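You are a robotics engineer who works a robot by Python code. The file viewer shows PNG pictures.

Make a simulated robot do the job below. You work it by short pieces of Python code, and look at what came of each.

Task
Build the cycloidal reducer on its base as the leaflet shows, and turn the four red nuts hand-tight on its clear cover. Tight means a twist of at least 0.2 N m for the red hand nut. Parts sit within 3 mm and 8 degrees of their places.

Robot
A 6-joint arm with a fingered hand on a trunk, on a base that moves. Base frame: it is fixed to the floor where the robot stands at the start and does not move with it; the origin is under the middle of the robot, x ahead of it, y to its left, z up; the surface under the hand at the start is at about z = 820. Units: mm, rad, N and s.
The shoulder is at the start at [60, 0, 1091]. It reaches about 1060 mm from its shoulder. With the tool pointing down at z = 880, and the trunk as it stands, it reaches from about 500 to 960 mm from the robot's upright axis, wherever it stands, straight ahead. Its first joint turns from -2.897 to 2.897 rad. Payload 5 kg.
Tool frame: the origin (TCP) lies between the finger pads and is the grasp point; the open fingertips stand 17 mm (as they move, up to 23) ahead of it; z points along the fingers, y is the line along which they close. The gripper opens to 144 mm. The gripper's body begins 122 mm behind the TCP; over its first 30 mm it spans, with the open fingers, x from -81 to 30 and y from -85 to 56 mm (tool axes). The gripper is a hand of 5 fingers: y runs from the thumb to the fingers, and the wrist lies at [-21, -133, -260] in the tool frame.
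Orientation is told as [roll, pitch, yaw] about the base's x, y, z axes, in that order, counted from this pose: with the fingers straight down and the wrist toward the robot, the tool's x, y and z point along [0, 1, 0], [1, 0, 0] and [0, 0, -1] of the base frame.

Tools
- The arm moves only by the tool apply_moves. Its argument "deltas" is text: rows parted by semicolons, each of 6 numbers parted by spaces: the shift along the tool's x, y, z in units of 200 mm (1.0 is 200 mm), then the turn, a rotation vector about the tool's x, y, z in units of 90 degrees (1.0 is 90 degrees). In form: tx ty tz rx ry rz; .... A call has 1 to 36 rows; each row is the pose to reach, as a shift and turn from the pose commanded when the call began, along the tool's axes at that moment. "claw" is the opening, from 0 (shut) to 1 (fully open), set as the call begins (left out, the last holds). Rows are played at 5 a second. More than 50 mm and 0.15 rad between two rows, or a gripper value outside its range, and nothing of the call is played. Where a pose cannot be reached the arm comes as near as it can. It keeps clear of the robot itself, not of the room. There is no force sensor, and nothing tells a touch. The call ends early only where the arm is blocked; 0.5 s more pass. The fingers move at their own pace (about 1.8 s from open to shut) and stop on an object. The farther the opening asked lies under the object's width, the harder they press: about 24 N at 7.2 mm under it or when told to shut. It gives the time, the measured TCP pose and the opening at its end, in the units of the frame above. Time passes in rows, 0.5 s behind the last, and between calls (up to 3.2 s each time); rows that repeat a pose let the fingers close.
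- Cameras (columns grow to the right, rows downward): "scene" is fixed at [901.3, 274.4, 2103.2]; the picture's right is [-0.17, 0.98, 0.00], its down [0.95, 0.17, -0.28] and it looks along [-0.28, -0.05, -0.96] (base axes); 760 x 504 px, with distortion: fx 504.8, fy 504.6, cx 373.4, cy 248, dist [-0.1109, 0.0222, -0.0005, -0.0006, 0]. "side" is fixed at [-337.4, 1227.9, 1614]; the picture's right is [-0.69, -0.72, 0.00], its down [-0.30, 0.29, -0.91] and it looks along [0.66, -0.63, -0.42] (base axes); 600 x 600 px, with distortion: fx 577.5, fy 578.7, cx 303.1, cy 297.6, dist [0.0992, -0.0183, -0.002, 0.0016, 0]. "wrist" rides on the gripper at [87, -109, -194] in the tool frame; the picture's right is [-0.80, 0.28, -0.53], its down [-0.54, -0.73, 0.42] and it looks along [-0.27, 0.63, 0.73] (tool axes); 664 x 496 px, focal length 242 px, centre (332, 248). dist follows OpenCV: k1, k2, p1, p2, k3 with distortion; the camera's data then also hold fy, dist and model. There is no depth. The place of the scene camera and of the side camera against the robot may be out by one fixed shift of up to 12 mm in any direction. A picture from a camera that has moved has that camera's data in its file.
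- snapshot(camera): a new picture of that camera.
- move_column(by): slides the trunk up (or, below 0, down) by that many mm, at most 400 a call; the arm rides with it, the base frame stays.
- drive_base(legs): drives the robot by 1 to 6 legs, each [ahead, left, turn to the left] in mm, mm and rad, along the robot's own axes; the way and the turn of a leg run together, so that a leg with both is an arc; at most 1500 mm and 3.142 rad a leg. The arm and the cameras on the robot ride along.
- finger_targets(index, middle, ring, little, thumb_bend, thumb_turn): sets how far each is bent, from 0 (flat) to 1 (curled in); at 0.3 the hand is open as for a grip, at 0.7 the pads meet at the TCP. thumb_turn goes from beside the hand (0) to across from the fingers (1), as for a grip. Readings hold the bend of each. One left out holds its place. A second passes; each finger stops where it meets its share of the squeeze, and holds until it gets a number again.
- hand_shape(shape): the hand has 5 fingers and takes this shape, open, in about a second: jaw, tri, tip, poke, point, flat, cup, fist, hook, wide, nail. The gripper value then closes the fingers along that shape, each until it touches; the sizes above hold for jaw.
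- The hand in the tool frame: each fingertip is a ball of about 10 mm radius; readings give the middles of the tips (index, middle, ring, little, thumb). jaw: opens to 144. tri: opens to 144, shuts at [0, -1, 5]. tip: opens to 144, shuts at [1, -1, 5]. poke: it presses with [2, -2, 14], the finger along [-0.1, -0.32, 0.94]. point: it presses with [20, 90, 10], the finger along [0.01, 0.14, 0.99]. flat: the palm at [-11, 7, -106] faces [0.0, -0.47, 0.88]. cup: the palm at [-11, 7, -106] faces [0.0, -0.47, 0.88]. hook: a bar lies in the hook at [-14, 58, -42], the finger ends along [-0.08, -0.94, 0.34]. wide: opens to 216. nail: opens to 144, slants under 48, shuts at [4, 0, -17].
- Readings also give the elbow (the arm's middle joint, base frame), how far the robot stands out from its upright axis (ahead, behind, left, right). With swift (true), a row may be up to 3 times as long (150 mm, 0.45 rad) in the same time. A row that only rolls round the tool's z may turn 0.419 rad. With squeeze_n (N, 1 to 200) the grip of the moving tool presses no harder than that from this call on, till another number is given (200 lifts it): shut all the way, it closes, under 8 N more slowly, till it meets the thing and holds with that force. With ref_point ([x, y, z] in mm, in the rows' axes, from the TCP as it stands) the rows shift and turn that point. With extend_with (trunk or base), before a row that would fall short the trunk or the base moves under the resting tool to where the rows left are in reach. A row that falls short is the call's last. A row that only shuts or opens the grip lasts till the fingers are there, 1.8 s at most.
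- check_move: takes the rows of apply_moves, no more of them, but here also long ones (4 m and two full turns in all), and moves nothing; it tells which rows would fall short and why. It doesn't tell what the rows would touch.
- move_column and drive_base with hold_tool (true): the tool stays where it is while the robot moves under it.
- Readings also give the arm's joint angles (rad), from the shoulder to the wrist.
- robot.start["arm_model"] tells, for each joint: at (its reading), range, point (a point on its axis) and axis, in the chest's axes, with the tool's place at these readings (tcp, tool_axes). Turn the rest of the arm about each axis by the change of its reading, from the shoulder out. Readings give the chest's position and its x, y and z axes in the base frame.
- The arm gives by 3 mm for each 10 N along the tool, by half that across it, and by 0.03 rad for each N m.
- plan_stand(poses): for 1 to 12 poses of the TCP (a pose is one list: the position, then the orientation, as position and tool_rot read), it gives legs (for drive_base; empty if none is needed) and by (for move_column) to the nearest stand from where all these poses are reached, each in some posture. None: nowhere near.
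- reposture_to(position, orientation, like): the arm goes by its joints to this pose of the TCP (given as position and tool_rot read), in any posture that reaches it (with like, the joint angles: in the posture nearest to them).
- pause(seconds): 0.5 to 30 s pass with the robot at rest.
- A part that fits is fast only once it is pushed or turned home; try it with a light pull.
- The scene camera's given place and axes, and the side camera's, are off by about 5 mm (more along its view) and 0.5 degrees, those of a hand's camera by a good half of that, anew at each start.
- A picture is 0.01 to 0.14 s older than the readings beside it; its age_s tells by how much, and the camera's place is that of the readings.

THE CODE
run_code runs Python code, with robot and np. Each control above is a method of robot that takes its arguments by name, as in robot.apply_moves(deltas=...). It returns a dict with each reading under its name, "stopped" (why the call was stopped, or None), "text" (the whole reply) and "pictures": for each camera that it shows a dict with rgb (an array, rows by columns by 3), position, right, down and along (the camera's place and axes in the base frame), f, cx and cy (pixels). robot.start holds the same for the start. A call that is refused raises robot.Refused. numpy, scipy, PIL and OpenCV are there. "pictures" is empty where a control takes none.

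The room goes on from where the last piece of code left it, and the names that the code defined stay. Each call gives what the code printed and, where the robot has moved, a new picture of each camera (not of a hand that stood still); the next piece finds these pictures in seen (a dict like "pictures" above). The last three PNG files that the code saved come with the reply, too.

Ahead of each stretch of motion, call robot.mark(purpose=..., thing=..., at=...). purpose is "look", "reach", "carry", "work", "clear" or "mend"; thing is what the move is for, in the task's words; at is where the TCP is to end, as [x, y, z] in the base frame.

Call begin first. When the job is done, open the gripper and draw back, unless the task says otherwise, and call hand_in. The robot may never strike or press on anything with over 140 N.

Request:
begin()

```text
The code runs in /workdir/runs/start0.
time_s: 0.0
position: [413.9, -191.6, 1089.8]
tool_rot: [0.0, -0.001, 0.001]
width: 143.7
shape: jaw
bend: [0.3, 0.3, 0.3, 0.3, 0.3, 0.97]
fingertips: [[8.6, 81.0, 4.9], [-15.5, 82.3, 6.6], [-38.5, 83.5, 0.0], [-61.3, 79.6, -26.2], [-0.4, -82.5, 2.8]]
joint angles: [0.768, -0.389, 0.0, 2.258, 0.312, 1.011, -1.33]
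elbow: [-11.0, 66.9, 1433.7]
trunk travel left (down, up): [-500.0, 90.0]
robot x, y, heading: [0.7, -4.5, -0.002]
stands out: [521.0, 319.0, 319.0, 319.0]
chest position: [-0.5, 0.4, 1091.4]
chest axes: [[1.0, 0.0, -0.0001], [0.0, 1.0, -0.0001], [0.0001, 0.0001, 1.0]]
at 0 s; pictures: scene, wrist, side
```

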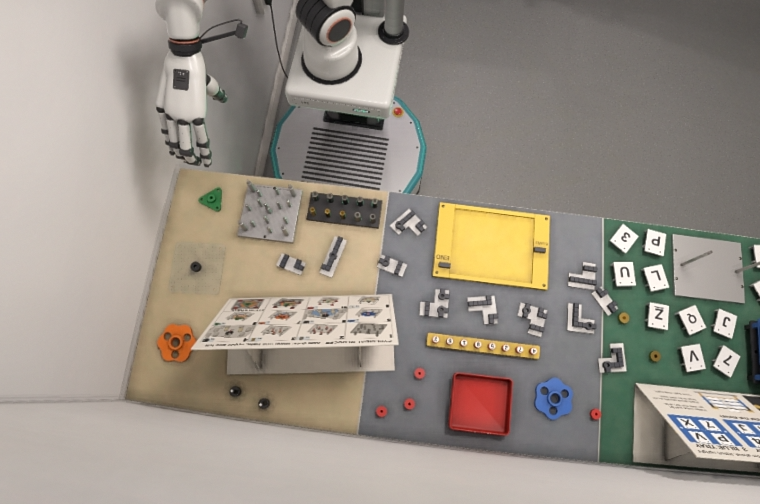

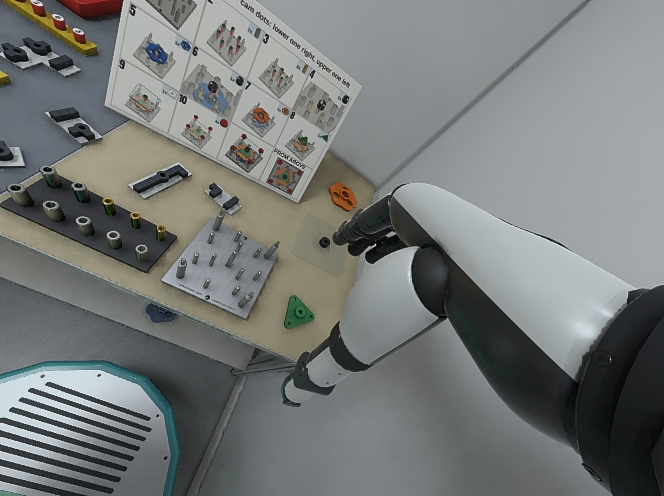

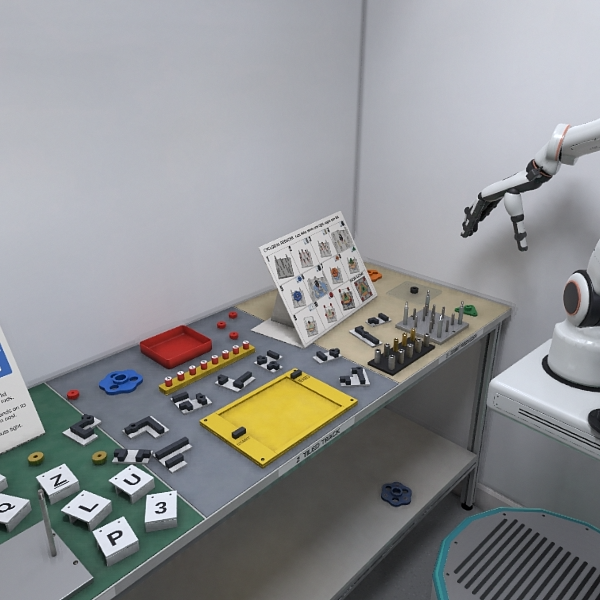

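```python
from PIL import Image
import cv2, json
print(robot.start.keys())
for k,v in robot.start.items():
    if k not in('pictures','text'): print(k,v)
P=robot.start['pictures']
for k,p in P.items():
    print(k,{a:b for a,b in p.items() if a!='rgb'})
def crop(p,box,s,name):
    im=Image.fromarray(p['rgb'] if isinstance(p,dict) else p).crop(box)
    im=im.resize((int(im.width*s),int(im.height*s)),Image.LANCZOS); im.save(name)
crop(P['wrist'],(90,0,380,220),5,'a.png')
crop(P['scene'],(130,160,430,440),4.5,'b.png')
crop(P['side'],(240,190,520,400),5,'c.png')
```

```text
dict_keys(['stopped', 'text', 'time_s', 'position', 'tool_rot', 'width', 'shape', 'bend', 'fingertips', 'joint angles', 'elbow', 'trunk travel left (down, up)', 'robot x, y, heading', 'stands out', 'chest position', 'chest axes', 'pictures', 'arm_model'])
stopped None
time_s 0.0
position [413.9, -191.6, 1089.8]
tool_rot [0.0, -0.001, 0.001]
width 143.7
shape jaw
bend [0.3, 0.3, 0.3, 0.3, 0.3, 0.97]
fingertips [[8.6, 81.0, 4.9], [-15.5, 82.3, 6.6], [-38.5, 83.5, 0.0], [-61.3, 79.6, -26.2], [-0.4, -82.5, 2.8]]
joint angles [0.768, -0.389, 0.0, 2.258, 0.312, 1.011, -1.33]
elbow [-11.0, 66.9, 1433.7]
trunk travel left (down, up) [-500.0, 90.0]
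robot x, y, heading [0.7, -4.5, -0.002]
stands out [521.0, 319.0, 319.0, 319.0]
chest position [-0.5, 0.4, 1091.4]
chest axes [[1.0, 0.0, -0.0001], [0.0, 1.0, -0.0001], [0.0001, 0.0001, 1.0]]
arm_model {'at': [0.76812, -0.38851, 0.0, 2.25793, 0.31172, 1.01037, -1.33029], 'range': [[-2.86234, 2.86234], [-1.46608, 2.05949], [0.0, 0.0], [0.03491, 2.56563], [-2.86234, 2.86234], [-2.86234, 2.86234], [-3.00197, 3.00197]], 'point': [[59.9, -0.1, -171.4], [59.9, -0.1, 0.2], [31.0, 27.8, 98.5], [-10.5, 67.8, 342.4], [88.1, -27.4, 341.2], [279.8, -212.6, 259.1], [322.0, -212.6, 203.2]], 'axis': [[0.0001, 0.0001, -1.0], [0.6948, 0.7192, 0.0001], [0.0, 0.0, 0.0], [0.6948, 0.7192, 0.0001], [0.6874, -0.664, -0.2943], [0.9726, 0.2063, 0.1067], [0.6019, 0.0, -0.7986]], 'slides': [False, False, False, False, False, False, False], 'tcp': [413.2, -191.3, -1.1], 'tool_axes': [[0.0, 1.0, 0.0], [1.0, 0.0, 0.0], [0.0, 0.0, -1.0]]}
scene {'position': array([ 901.3,  274.4, 2103.2]), 'right': array([-0.1734,  0.9849,  0.    ]), 'down': array([ 0.9452,  0.1664, -0.281 ]), 'along': array([-0.2768, -0.0487, -0.9597]), 'f': 504.8, 'cx': 373.4, 'cy': 248.0, 'fy': 504.6, 'dist': array([-0.1109,  0.0222, -0.0005, -0.0006,  0.    ]), 'model': 'radial', 'age_s': 0.03}
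wrist {'position': array([ 305.7, -104.9, 1284.9]), 'right': array([ 0.2851, -0.7956,  0.5345]), 'down': array([-0.7256, -0.5435, -0.422 ]), 'along': array([ 0.6263, -0.2675, -0.7322]), 'f': 242.3, 'cx': 332.0, 'cy': 248.0, 'age_s': 0.044}
side {'position': array([-337.4, 1227.9, 1614. ]), 'right': array([-0.6887, -0.725 ,  0.    ]), 'down': array([-0.3025,  0.2873, -0.9088]), 'along': array([ 0.6589, -0.6259, -0.4172]), 'f': 577.5, 'cx': 303.1, 'cy': 297.6, 'fy': 578.7, 'dist': array([ 0.0992, -0.0183, -0.002 ,  0.0016,  0.    ]), 'model': 'radial', 'age_s': 0.041}
at 0 s; pictures: a.png, b.png, c.png
```

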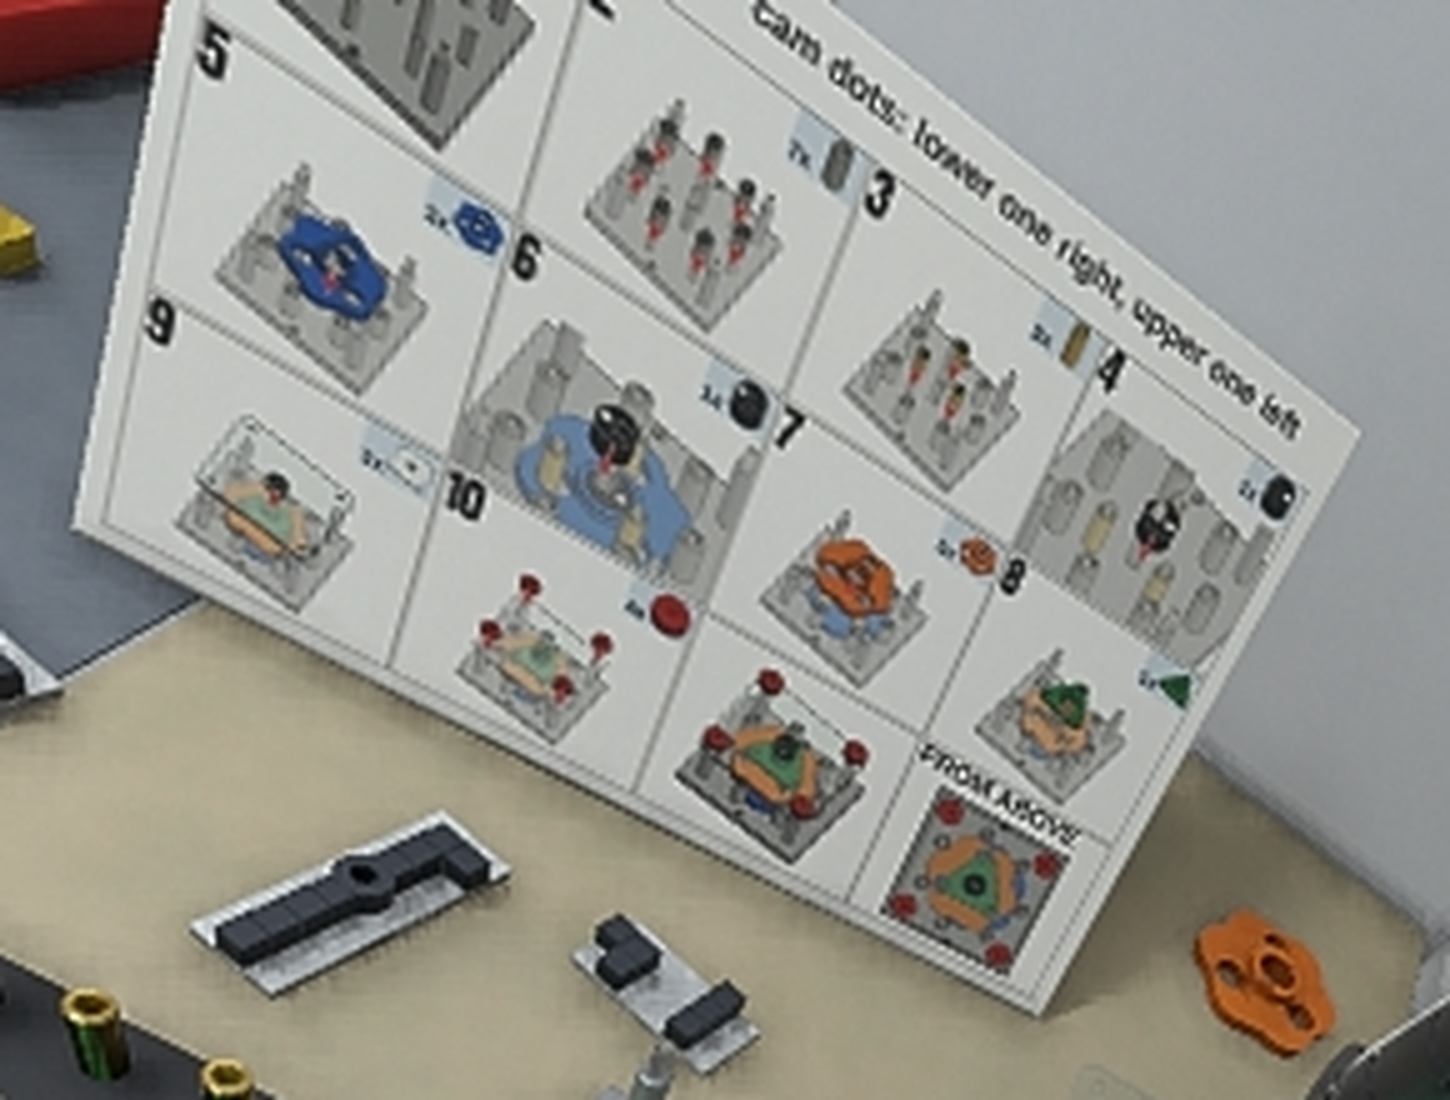

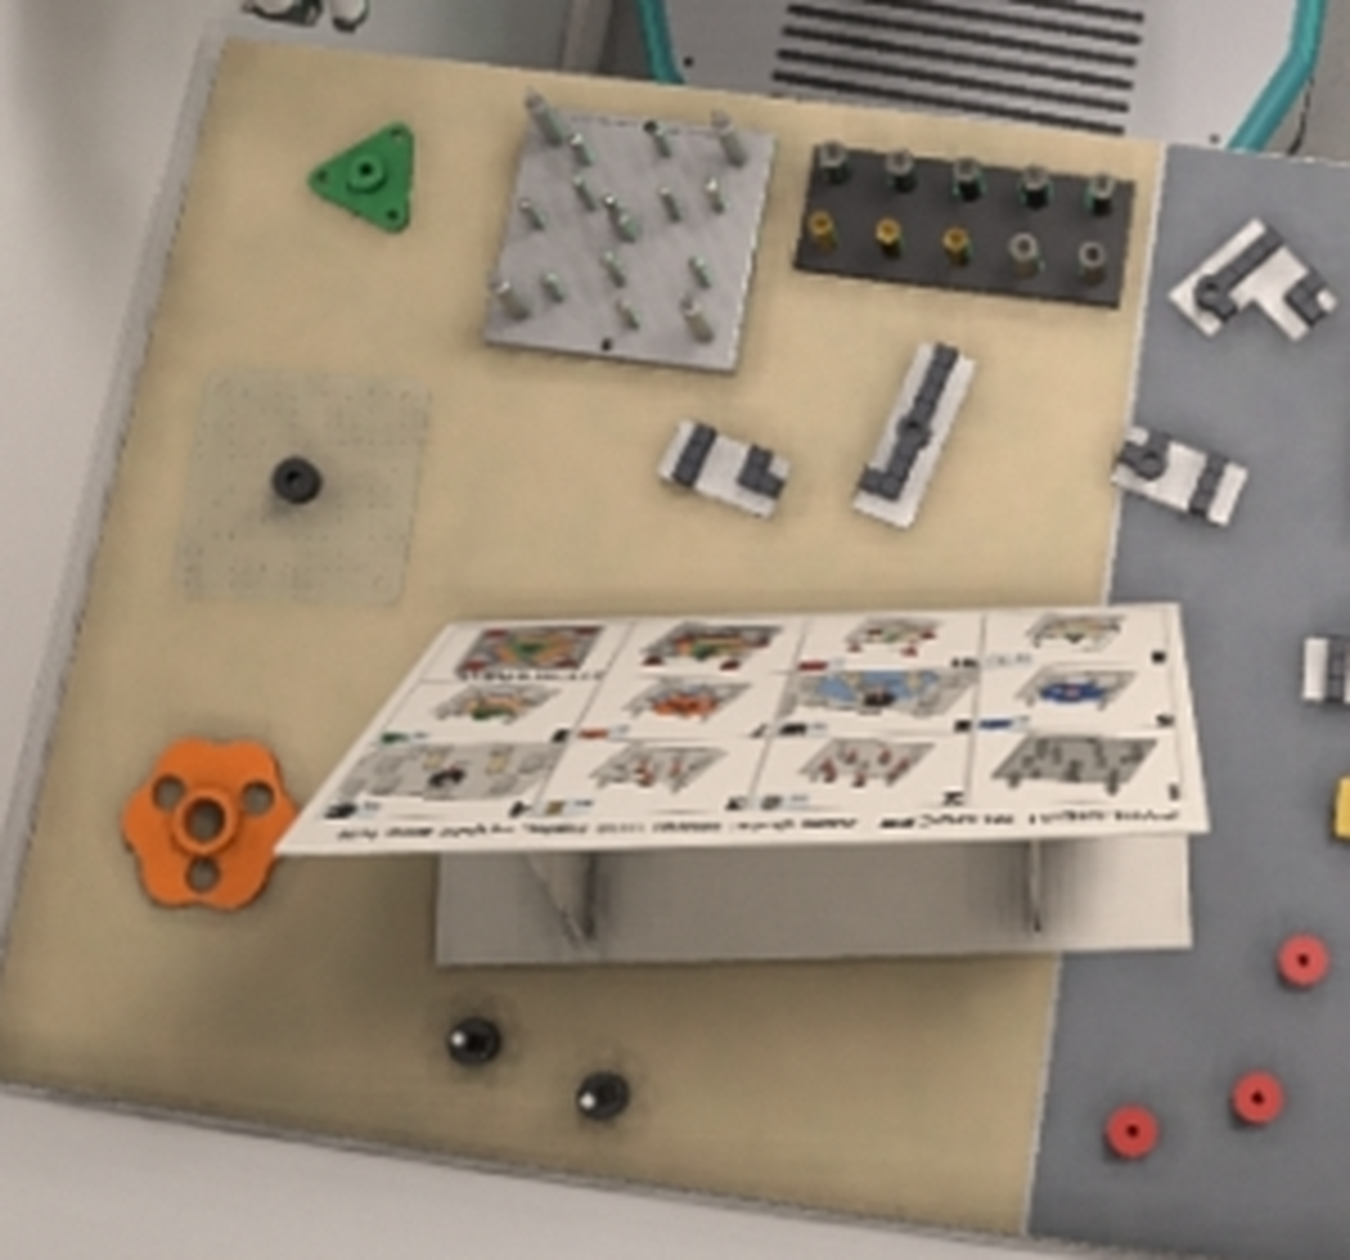

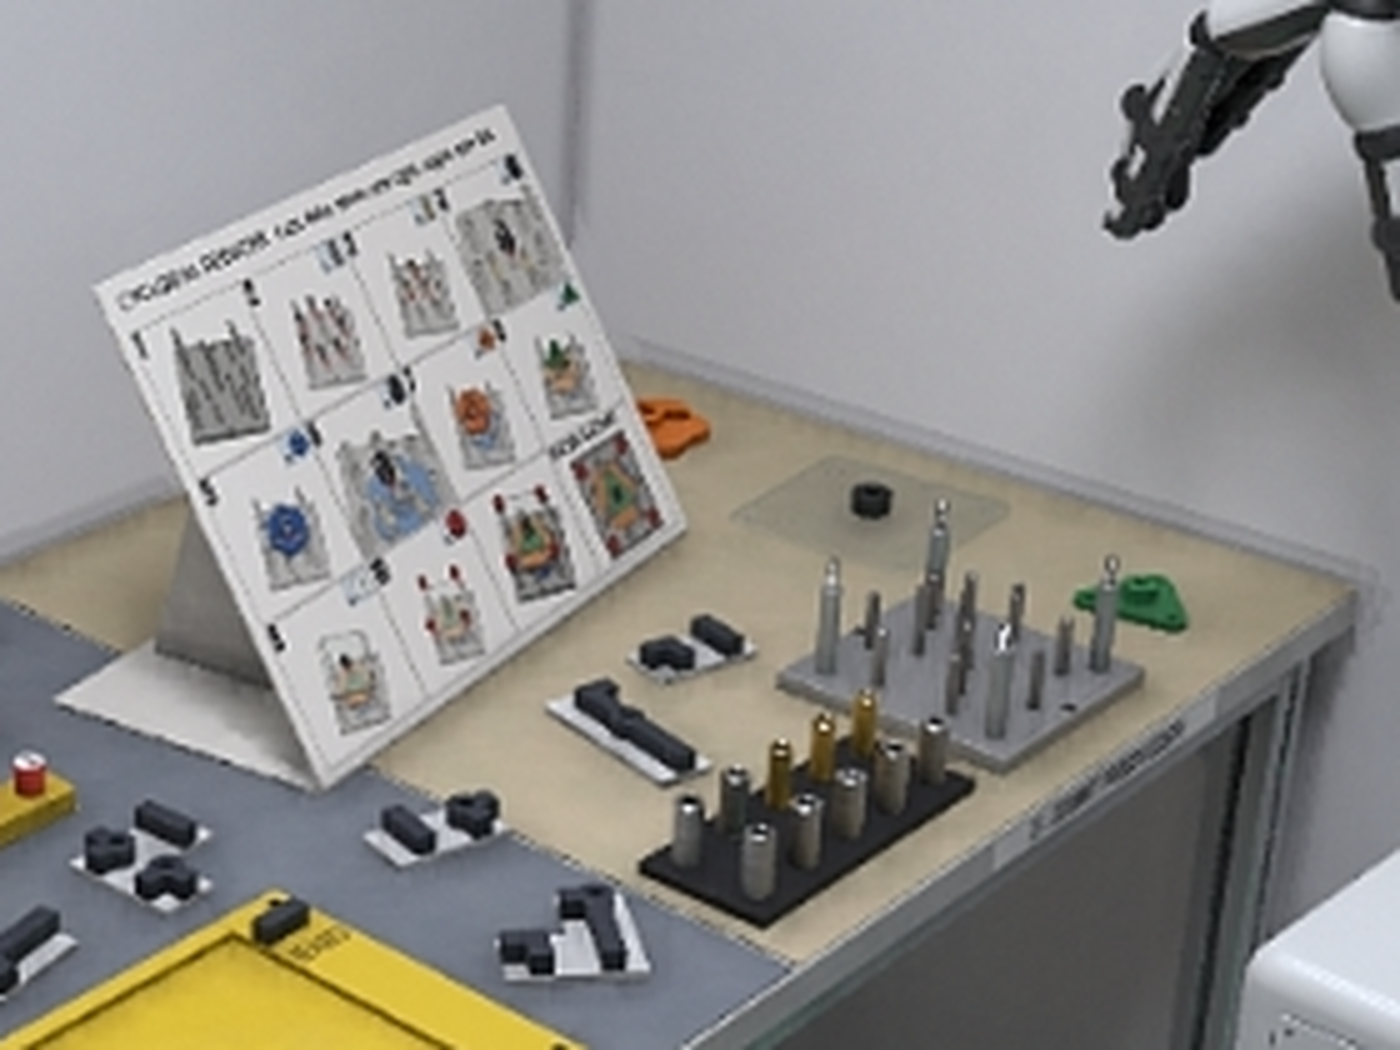

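```python
from scipy.spatial.transform import Rotation as Rot
from scipy.optimize import least_squares
np.set_printoptions(precision=2,suppress=True,linewidth=160)
def camK(p):
    return np.array([[p['f'],0,p['cx']],[0,p.get('fy',p['f']),p['cy']],[0,0,1.]]), np.array(p.get('dist',np.zeros(5)),float)
def camR(p): return np.array([p['right'],p['down'],p['along']],float)
def ray(p,uv):
    K,d=camK(p)
    n=cv2.undistortPointsIter(np.array(uv,float).reshape(-1,1,2),K,d,None,None,(cv2.TERM_CRITERIA_COUNT,50,0)).reshape(-1,2)
    v=np.c_[n,np.ones(len(n))]@camR(p)
    return v/np.linalg.norm(v,axis=1,keepdims=True)
def onz(p,uv,z):
    v=ray(p,uv); o=np.array(p['position'],float)
    r=o+v*((z-o[2])/v[:,2])[:,None]
    return r[0] if np.ndim(uv)==1 else r
def proj(p,X):
    K,d=camK(p); X=np.array(X,float); one=X.ndim==1
    c=(X.reshape(-1,3)-p['position'])@camR(p).T
    x=c[:,0]/c[:,2]; y=c[:,1]/c[:,2]; r2=x*x+y*y
    k=1+d[0]*r2+d[1]*r2**2+d[4]*r2**3
    xd=x*k+2*d[2]*x*y+d[3]*(r2+2*x*x); yd=y*k+d[2]*(r2+2*y*y)+2*d[3]*x*y
    r=np.c_[K[0,0]*xd+K[0,2],K[1,1]*yd+K[1,2]]
    return r[0] if one else r
def tri(obs):
    A=np.zeros((3,3));b=np.zeros(3)
    for p,uv in obs:
        v=ray(p,uv)[0];M=np.eye(3)-np.outer(v,v);A+=M;b+=M@p['position']
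    X=np.linalg.solve(A,b)
    return X,[np.round(proj(p,X)-uv,1) for p,uv in obs]
S=P['scene']
for n,uv in dict(green=(211,199),cover=(196,267),orange=(176,342),cam1=(235,391),cam2=(264,403),n1=(419,373),n2=(409,404),n3=(381,411),n4=(594,413),blue=(553,398),
  b1=(246,183),b2=(302,190),b3=(293,242),b4=(238,236),r1=(311,192),r2=(382,200),r3=(379,228),r4=(307,219),t1=(179,169),t2=(125,398),t3=(604,218),t4=(598,461),l1=(230,299),l2=(392,294),l3=(227,374),l4=(394,370)).items():
    print(n,onz(S,uv,825))
print(tri([(S,(191,349.5)),(P['side'],(340.5,211)),(P['wrist'],(361.5,86))]))
print(tri([(S,(398.5,344.5)),(P['side'],(258.5,247.5))]))
a=robot.snapshot(camera='scene');b=robot.snapshot(camera='scene')
print(a.keys()); print(np.abs(a['pictures']['scene']['rgb'].astype(int)-b['pictures']['scene']['rgb']).mean(), a['time_s'],b['time_s'])
crop(P['wrist'],(0,150,330,340),4.5,'a.png')
crop(P['scene'],(360,340,640,460),5,'b.png')
```

```text
green [ 471.81 -254.5   825.  ]
cover [ 665.66 -243.37  825.  ]
orange [ 866.32 -243.02  825.  ]
cam1 [955.58 -63.79 825.  ]
cam2 [970.16  13.82 825.  ]
n1 [831.16 376.91 825.  ]
n2 [909.24 364.31 825.  ]
n3 [937.31 299.66 825.  ]
n4 [858.7  823.83 825.  ]
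blue [837.86 716.36 825.  ]
b1 [ 409.2  -169.97  825.  ]
b2 [403.43 -11.83 825.  ]
b3 [553.31  -3.53 825.  ]
b4 [ 562.56 -153.28  825.  ]
r1 [405.01  13.8  825.  ]
r2 [394.71 208.99 825.  ]
r3 [475.23 214.61 825.  ]
r4 [483.55  19.59 825.  ]
t1 [ 399.09 -370.46  825.  ]
t2 [1027.66 -336.4   825.  ]
t3 [337.92 820.   825.  ]
t4 [971.59 843.85 825.  ]
l1 [ 732.49 -131.95  825.  ]
l2 [645.85 278.07 825.  ]
l3 [918.99 -93.42 825.  ]
l4 [834.45 314.59 825.  ]
(array([ 884.6 , -102.27, 1090.58]), [array([-0.9,  1. ]), array([1. , 0.2]), array([-1.1, -1.2])])
(array([ 799.25,  308.79, 1091.91]), [array([0.9, 0.9]), array([ 0.9, -0.1])])
dict_keys(['stopped', 'text', 'taken', 'pictures'])
Traceback (most recent call last):
  File "code2", line 38, in <module>
    print(a.keys()); print(np.abs(a['pictures']['scene']['rgb'].astype(int)-b['pictures']['scene']['rgb']).mean(), a['time_s'],b['time_s'])
                                                                                                                   ~^^^^^^^^^^
KeyError: 'time_s'
at 0 s; pictures: none, as the robot has not moved
```

```python
print(np.abs(a['pictures']['scene']['rgb'].astype(int)-b['pictures']['scene']['rgb']).mean(), a['taken'], a['text'])
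def avg(cam,n=8):
    ps=[robot.snapshot(camera=cam)['pictures'][cam] for i in range(n)]
    p=dict(ps[-1]); p['rgb']=np.clip(np.mean([q['rgb'].astype(float) for q in ps],0)+.5,0,255).astype(np.uint8); return p
S0=avg('scene');D0=avg('side');W0=avg('wrist')
crop(W0,(0,150,330,340),4.5,'a.png')
crop(S0,(190,170,400,260),7,'b.png')
crop(D0,(360,275,490,385),10,'c.png')
```

```text
0.8204843706488444  taken
at 0 s; pictures: a.png, b.png, c.png
```

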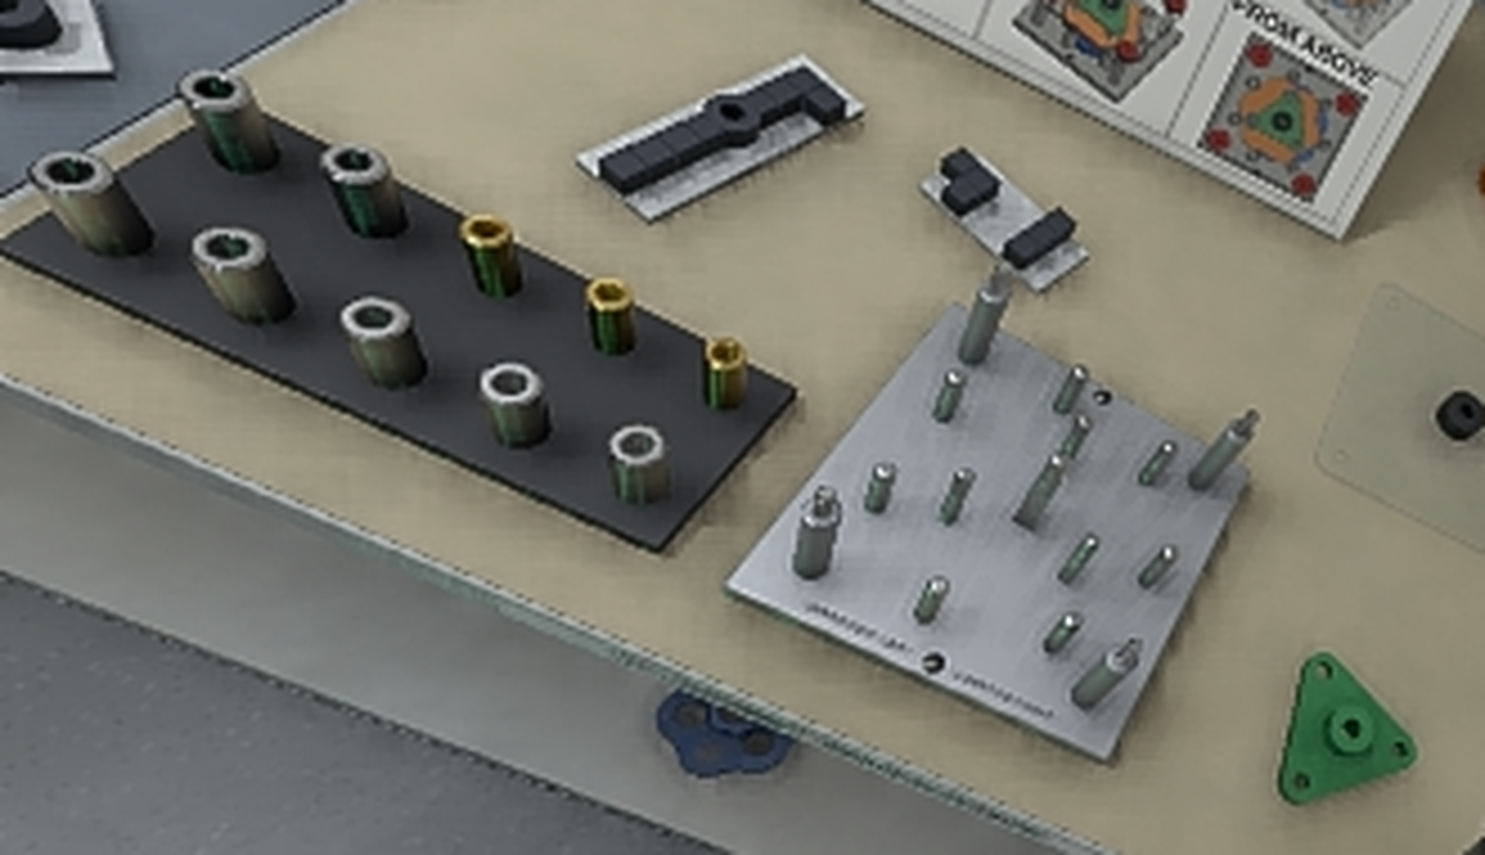

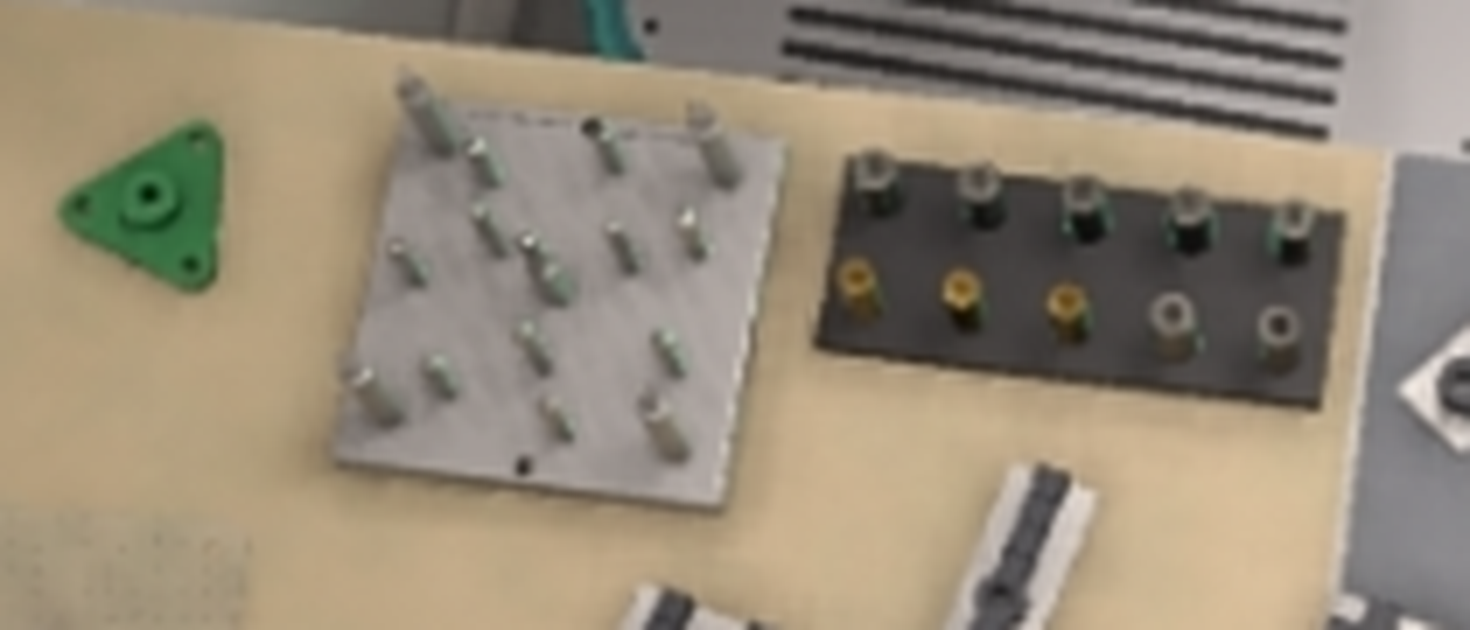

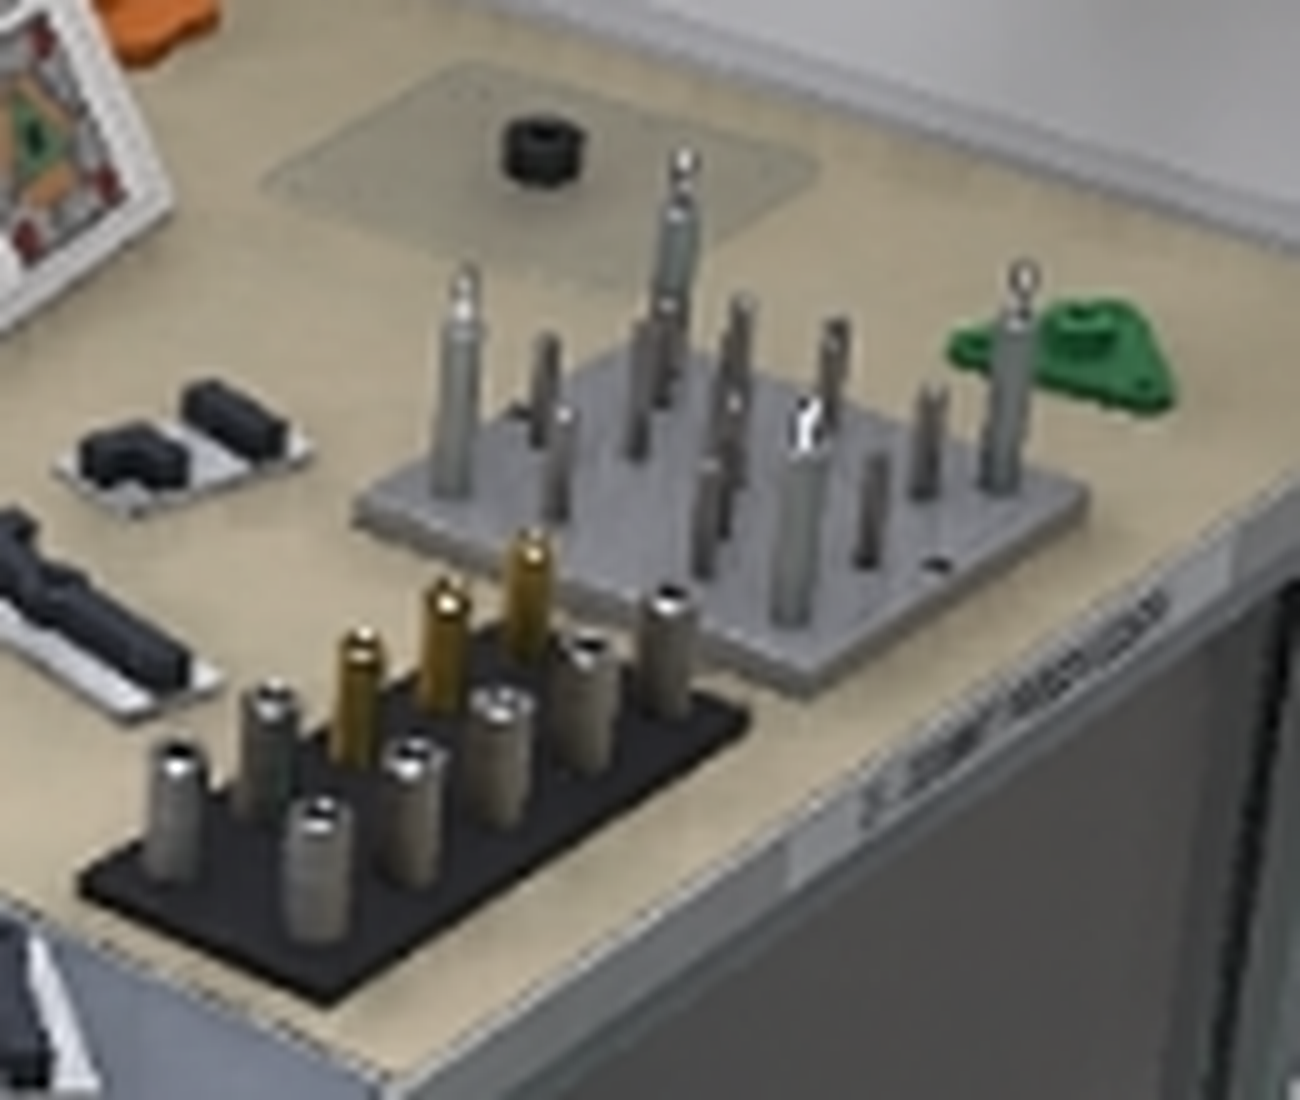

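```python
crop(S0,(360,340,640,460),5,'a.png')
im=Image.new('RGB',(1500,1000))
def cr(p,box,size):
    return Image.fromarray(p['rgb']).crop(box).resize(size,Image.BICUBIC)
im.paste(cr(D0,(370,470,420,520),(500,500)),(0,0))
im.paste(cr(D0,(95,360,145,410),(500,500)),(500,0))
im.paste(cr(S0,(528,373,578,423),(500,500)),(1000,0))
im.paste(cr(S0,(151,317,201,367),(500,500)),(0,500))
im.paste(cr(S0,(225,372,275,422),(500,500)),(500,500))
im.paste(cr(W0,(135,290,185,340),(500,500)),(1000,500))
im.save('b.png')
# rectify leaflet
c1=np.array([799.25,308.79,1091.91]);c2=np.array([884.6,-102.27,1090.58])
c3,e3=tri([(S0,(230,299)),(D0,(377.5,295)),(W0,(298,203))]);c4,e4=tri([(S0,(392,294)),(D0,(304.5,348)),(W0,(104.5,105.5))])
print(c3,e3,c4,e4)
def rect(p,o,ex,ey,W,H):
    u,v=np.meshgrid(np.linspace(0,1,W),np.linspace(0,1,H))
    X=o+u[...,None]*ex+v[...,None]*ey
    uv=proj(p,X.reshape(-1,3)).reshape(H,W,2).astype(np.float32)
    return cv2.remap(p['rgb'],uv[...,0],uv[...,1],cv2.INTER_CUBIC)
Image.fromarray(rect(W0,c1,c2-c1,c3-c2,1680,1200)).save('c.png')
```

```text
[ 738.75 -131.6   839.27] [array([-2. ,  1.3]), array([ 0.7, -1.1]), array([-3.5,  0.3])] [658.19 272.12 831.37] [array([-3. ,  3.8]), array([ 1.3, -0.8]), array([-9.4, -1.9])]
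at 0 s; pictures: a.png, b.png, c.png
```

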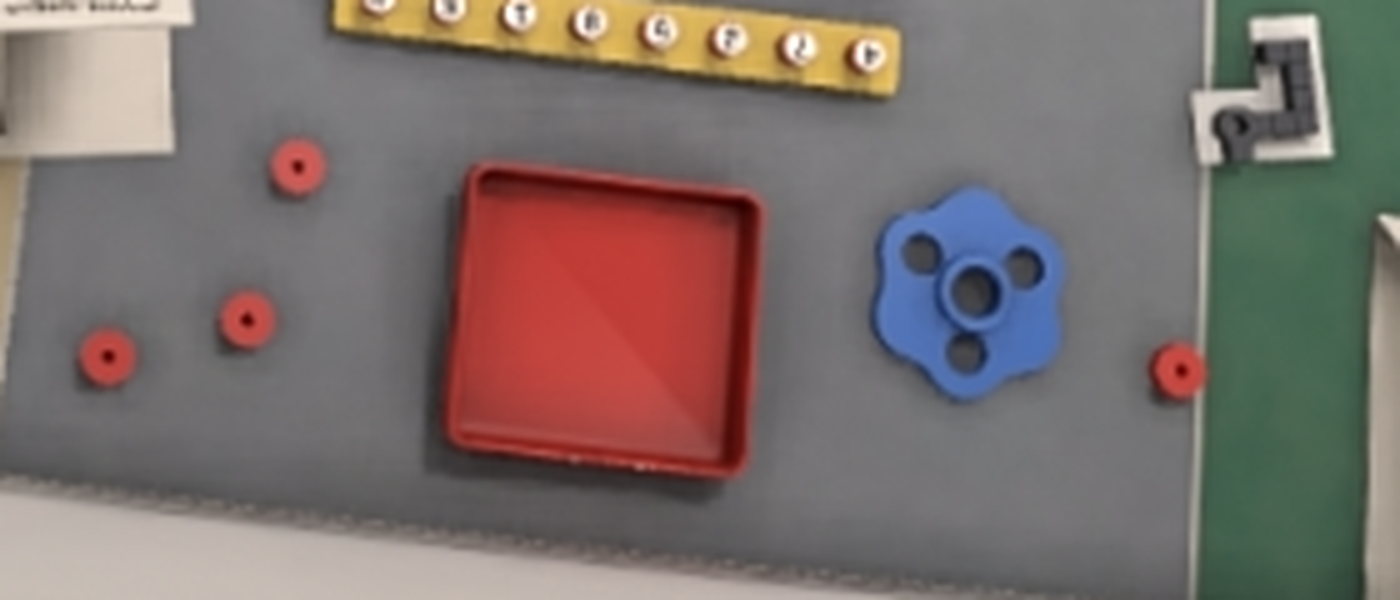

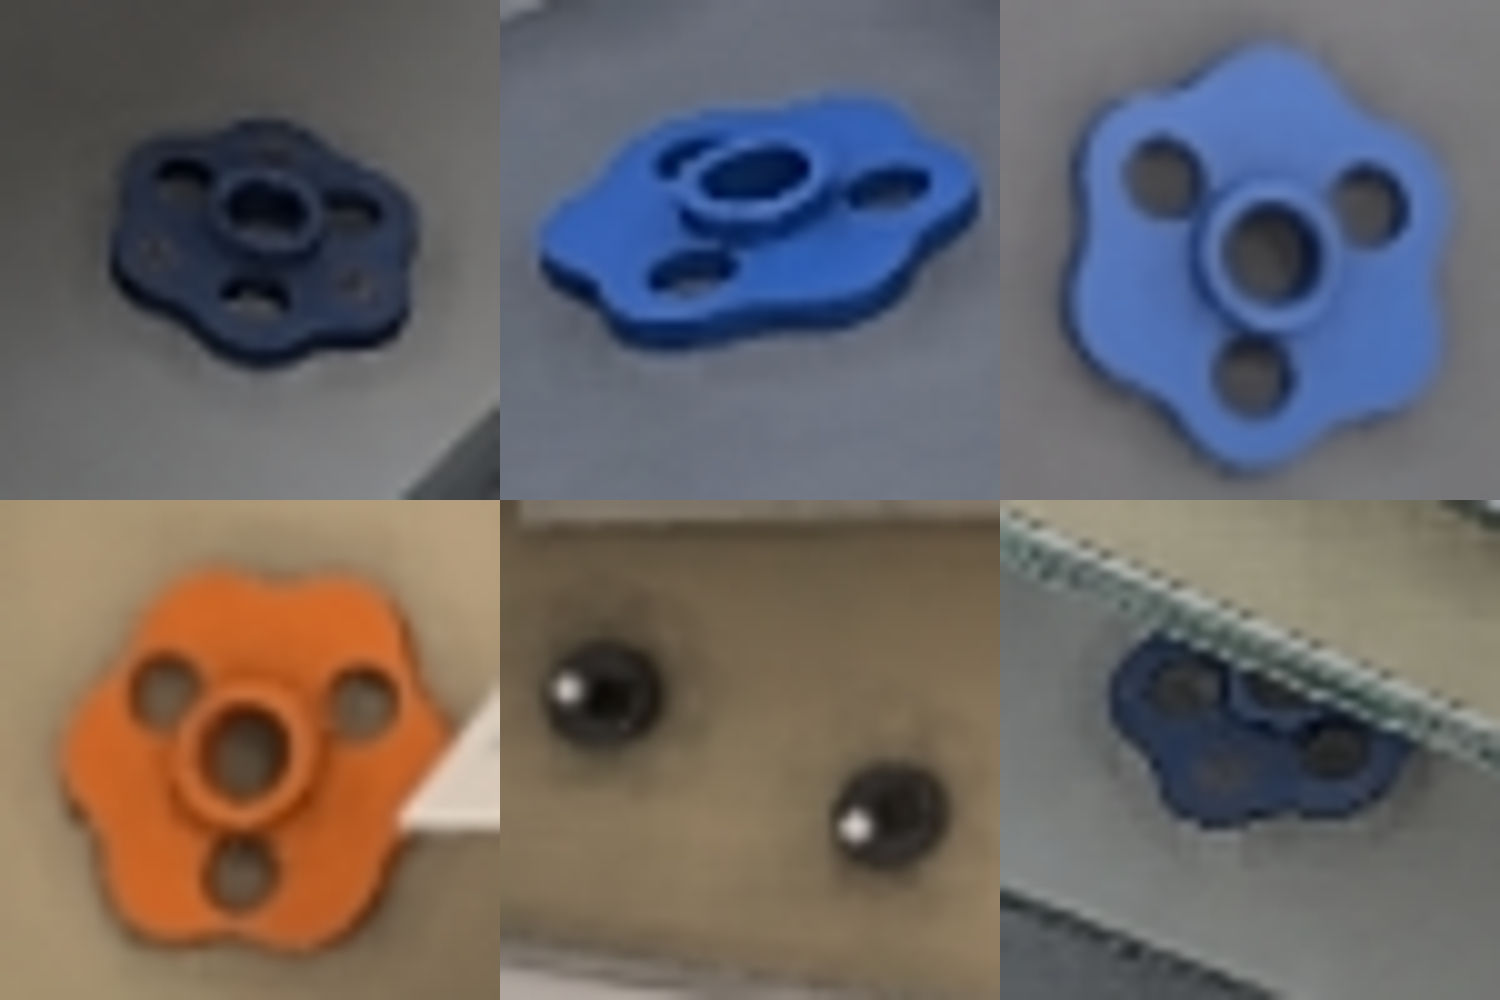

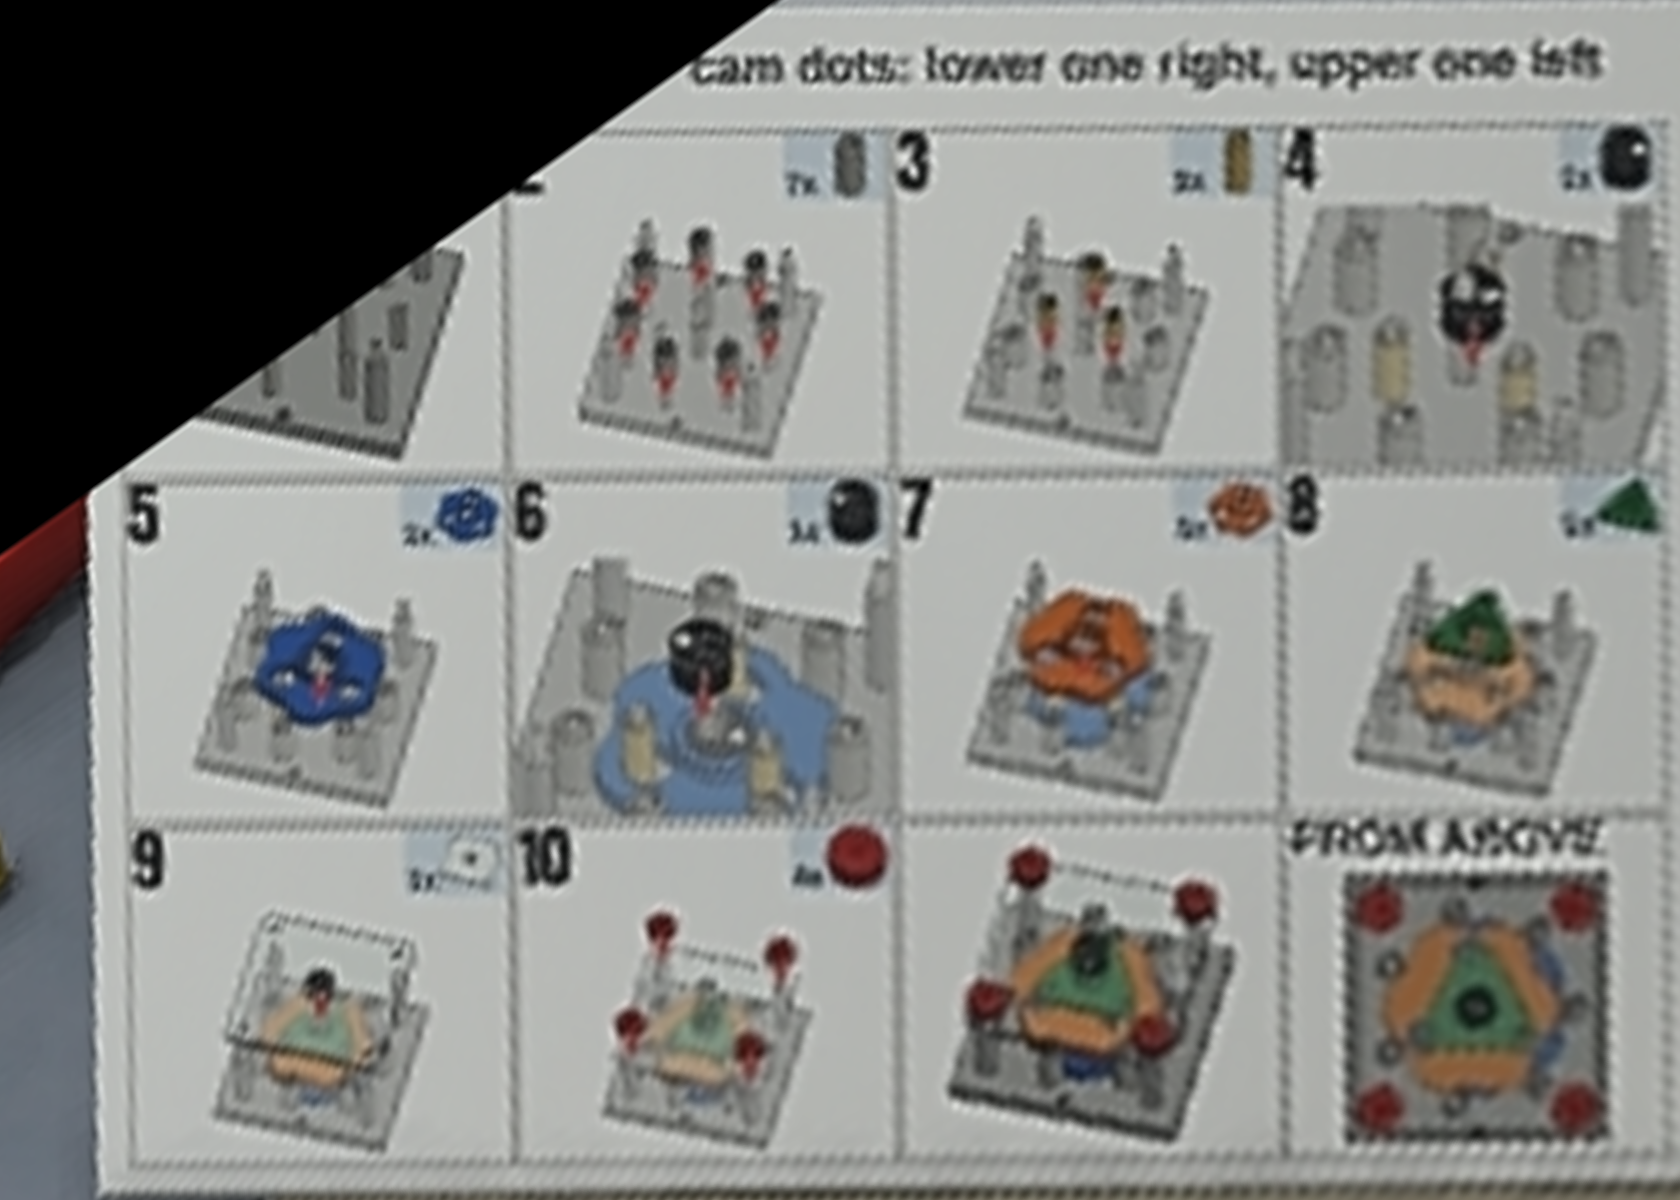

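```python
crop(D0,(300,280,600,600),4,'a.png')
crop(S0,(130,0,470,230),4.4,'b.png')
crop(W0,(0,250,332,496),4,'c.png')
```

```text
at 0 s; pictures: a.png, b.png, c.png
```

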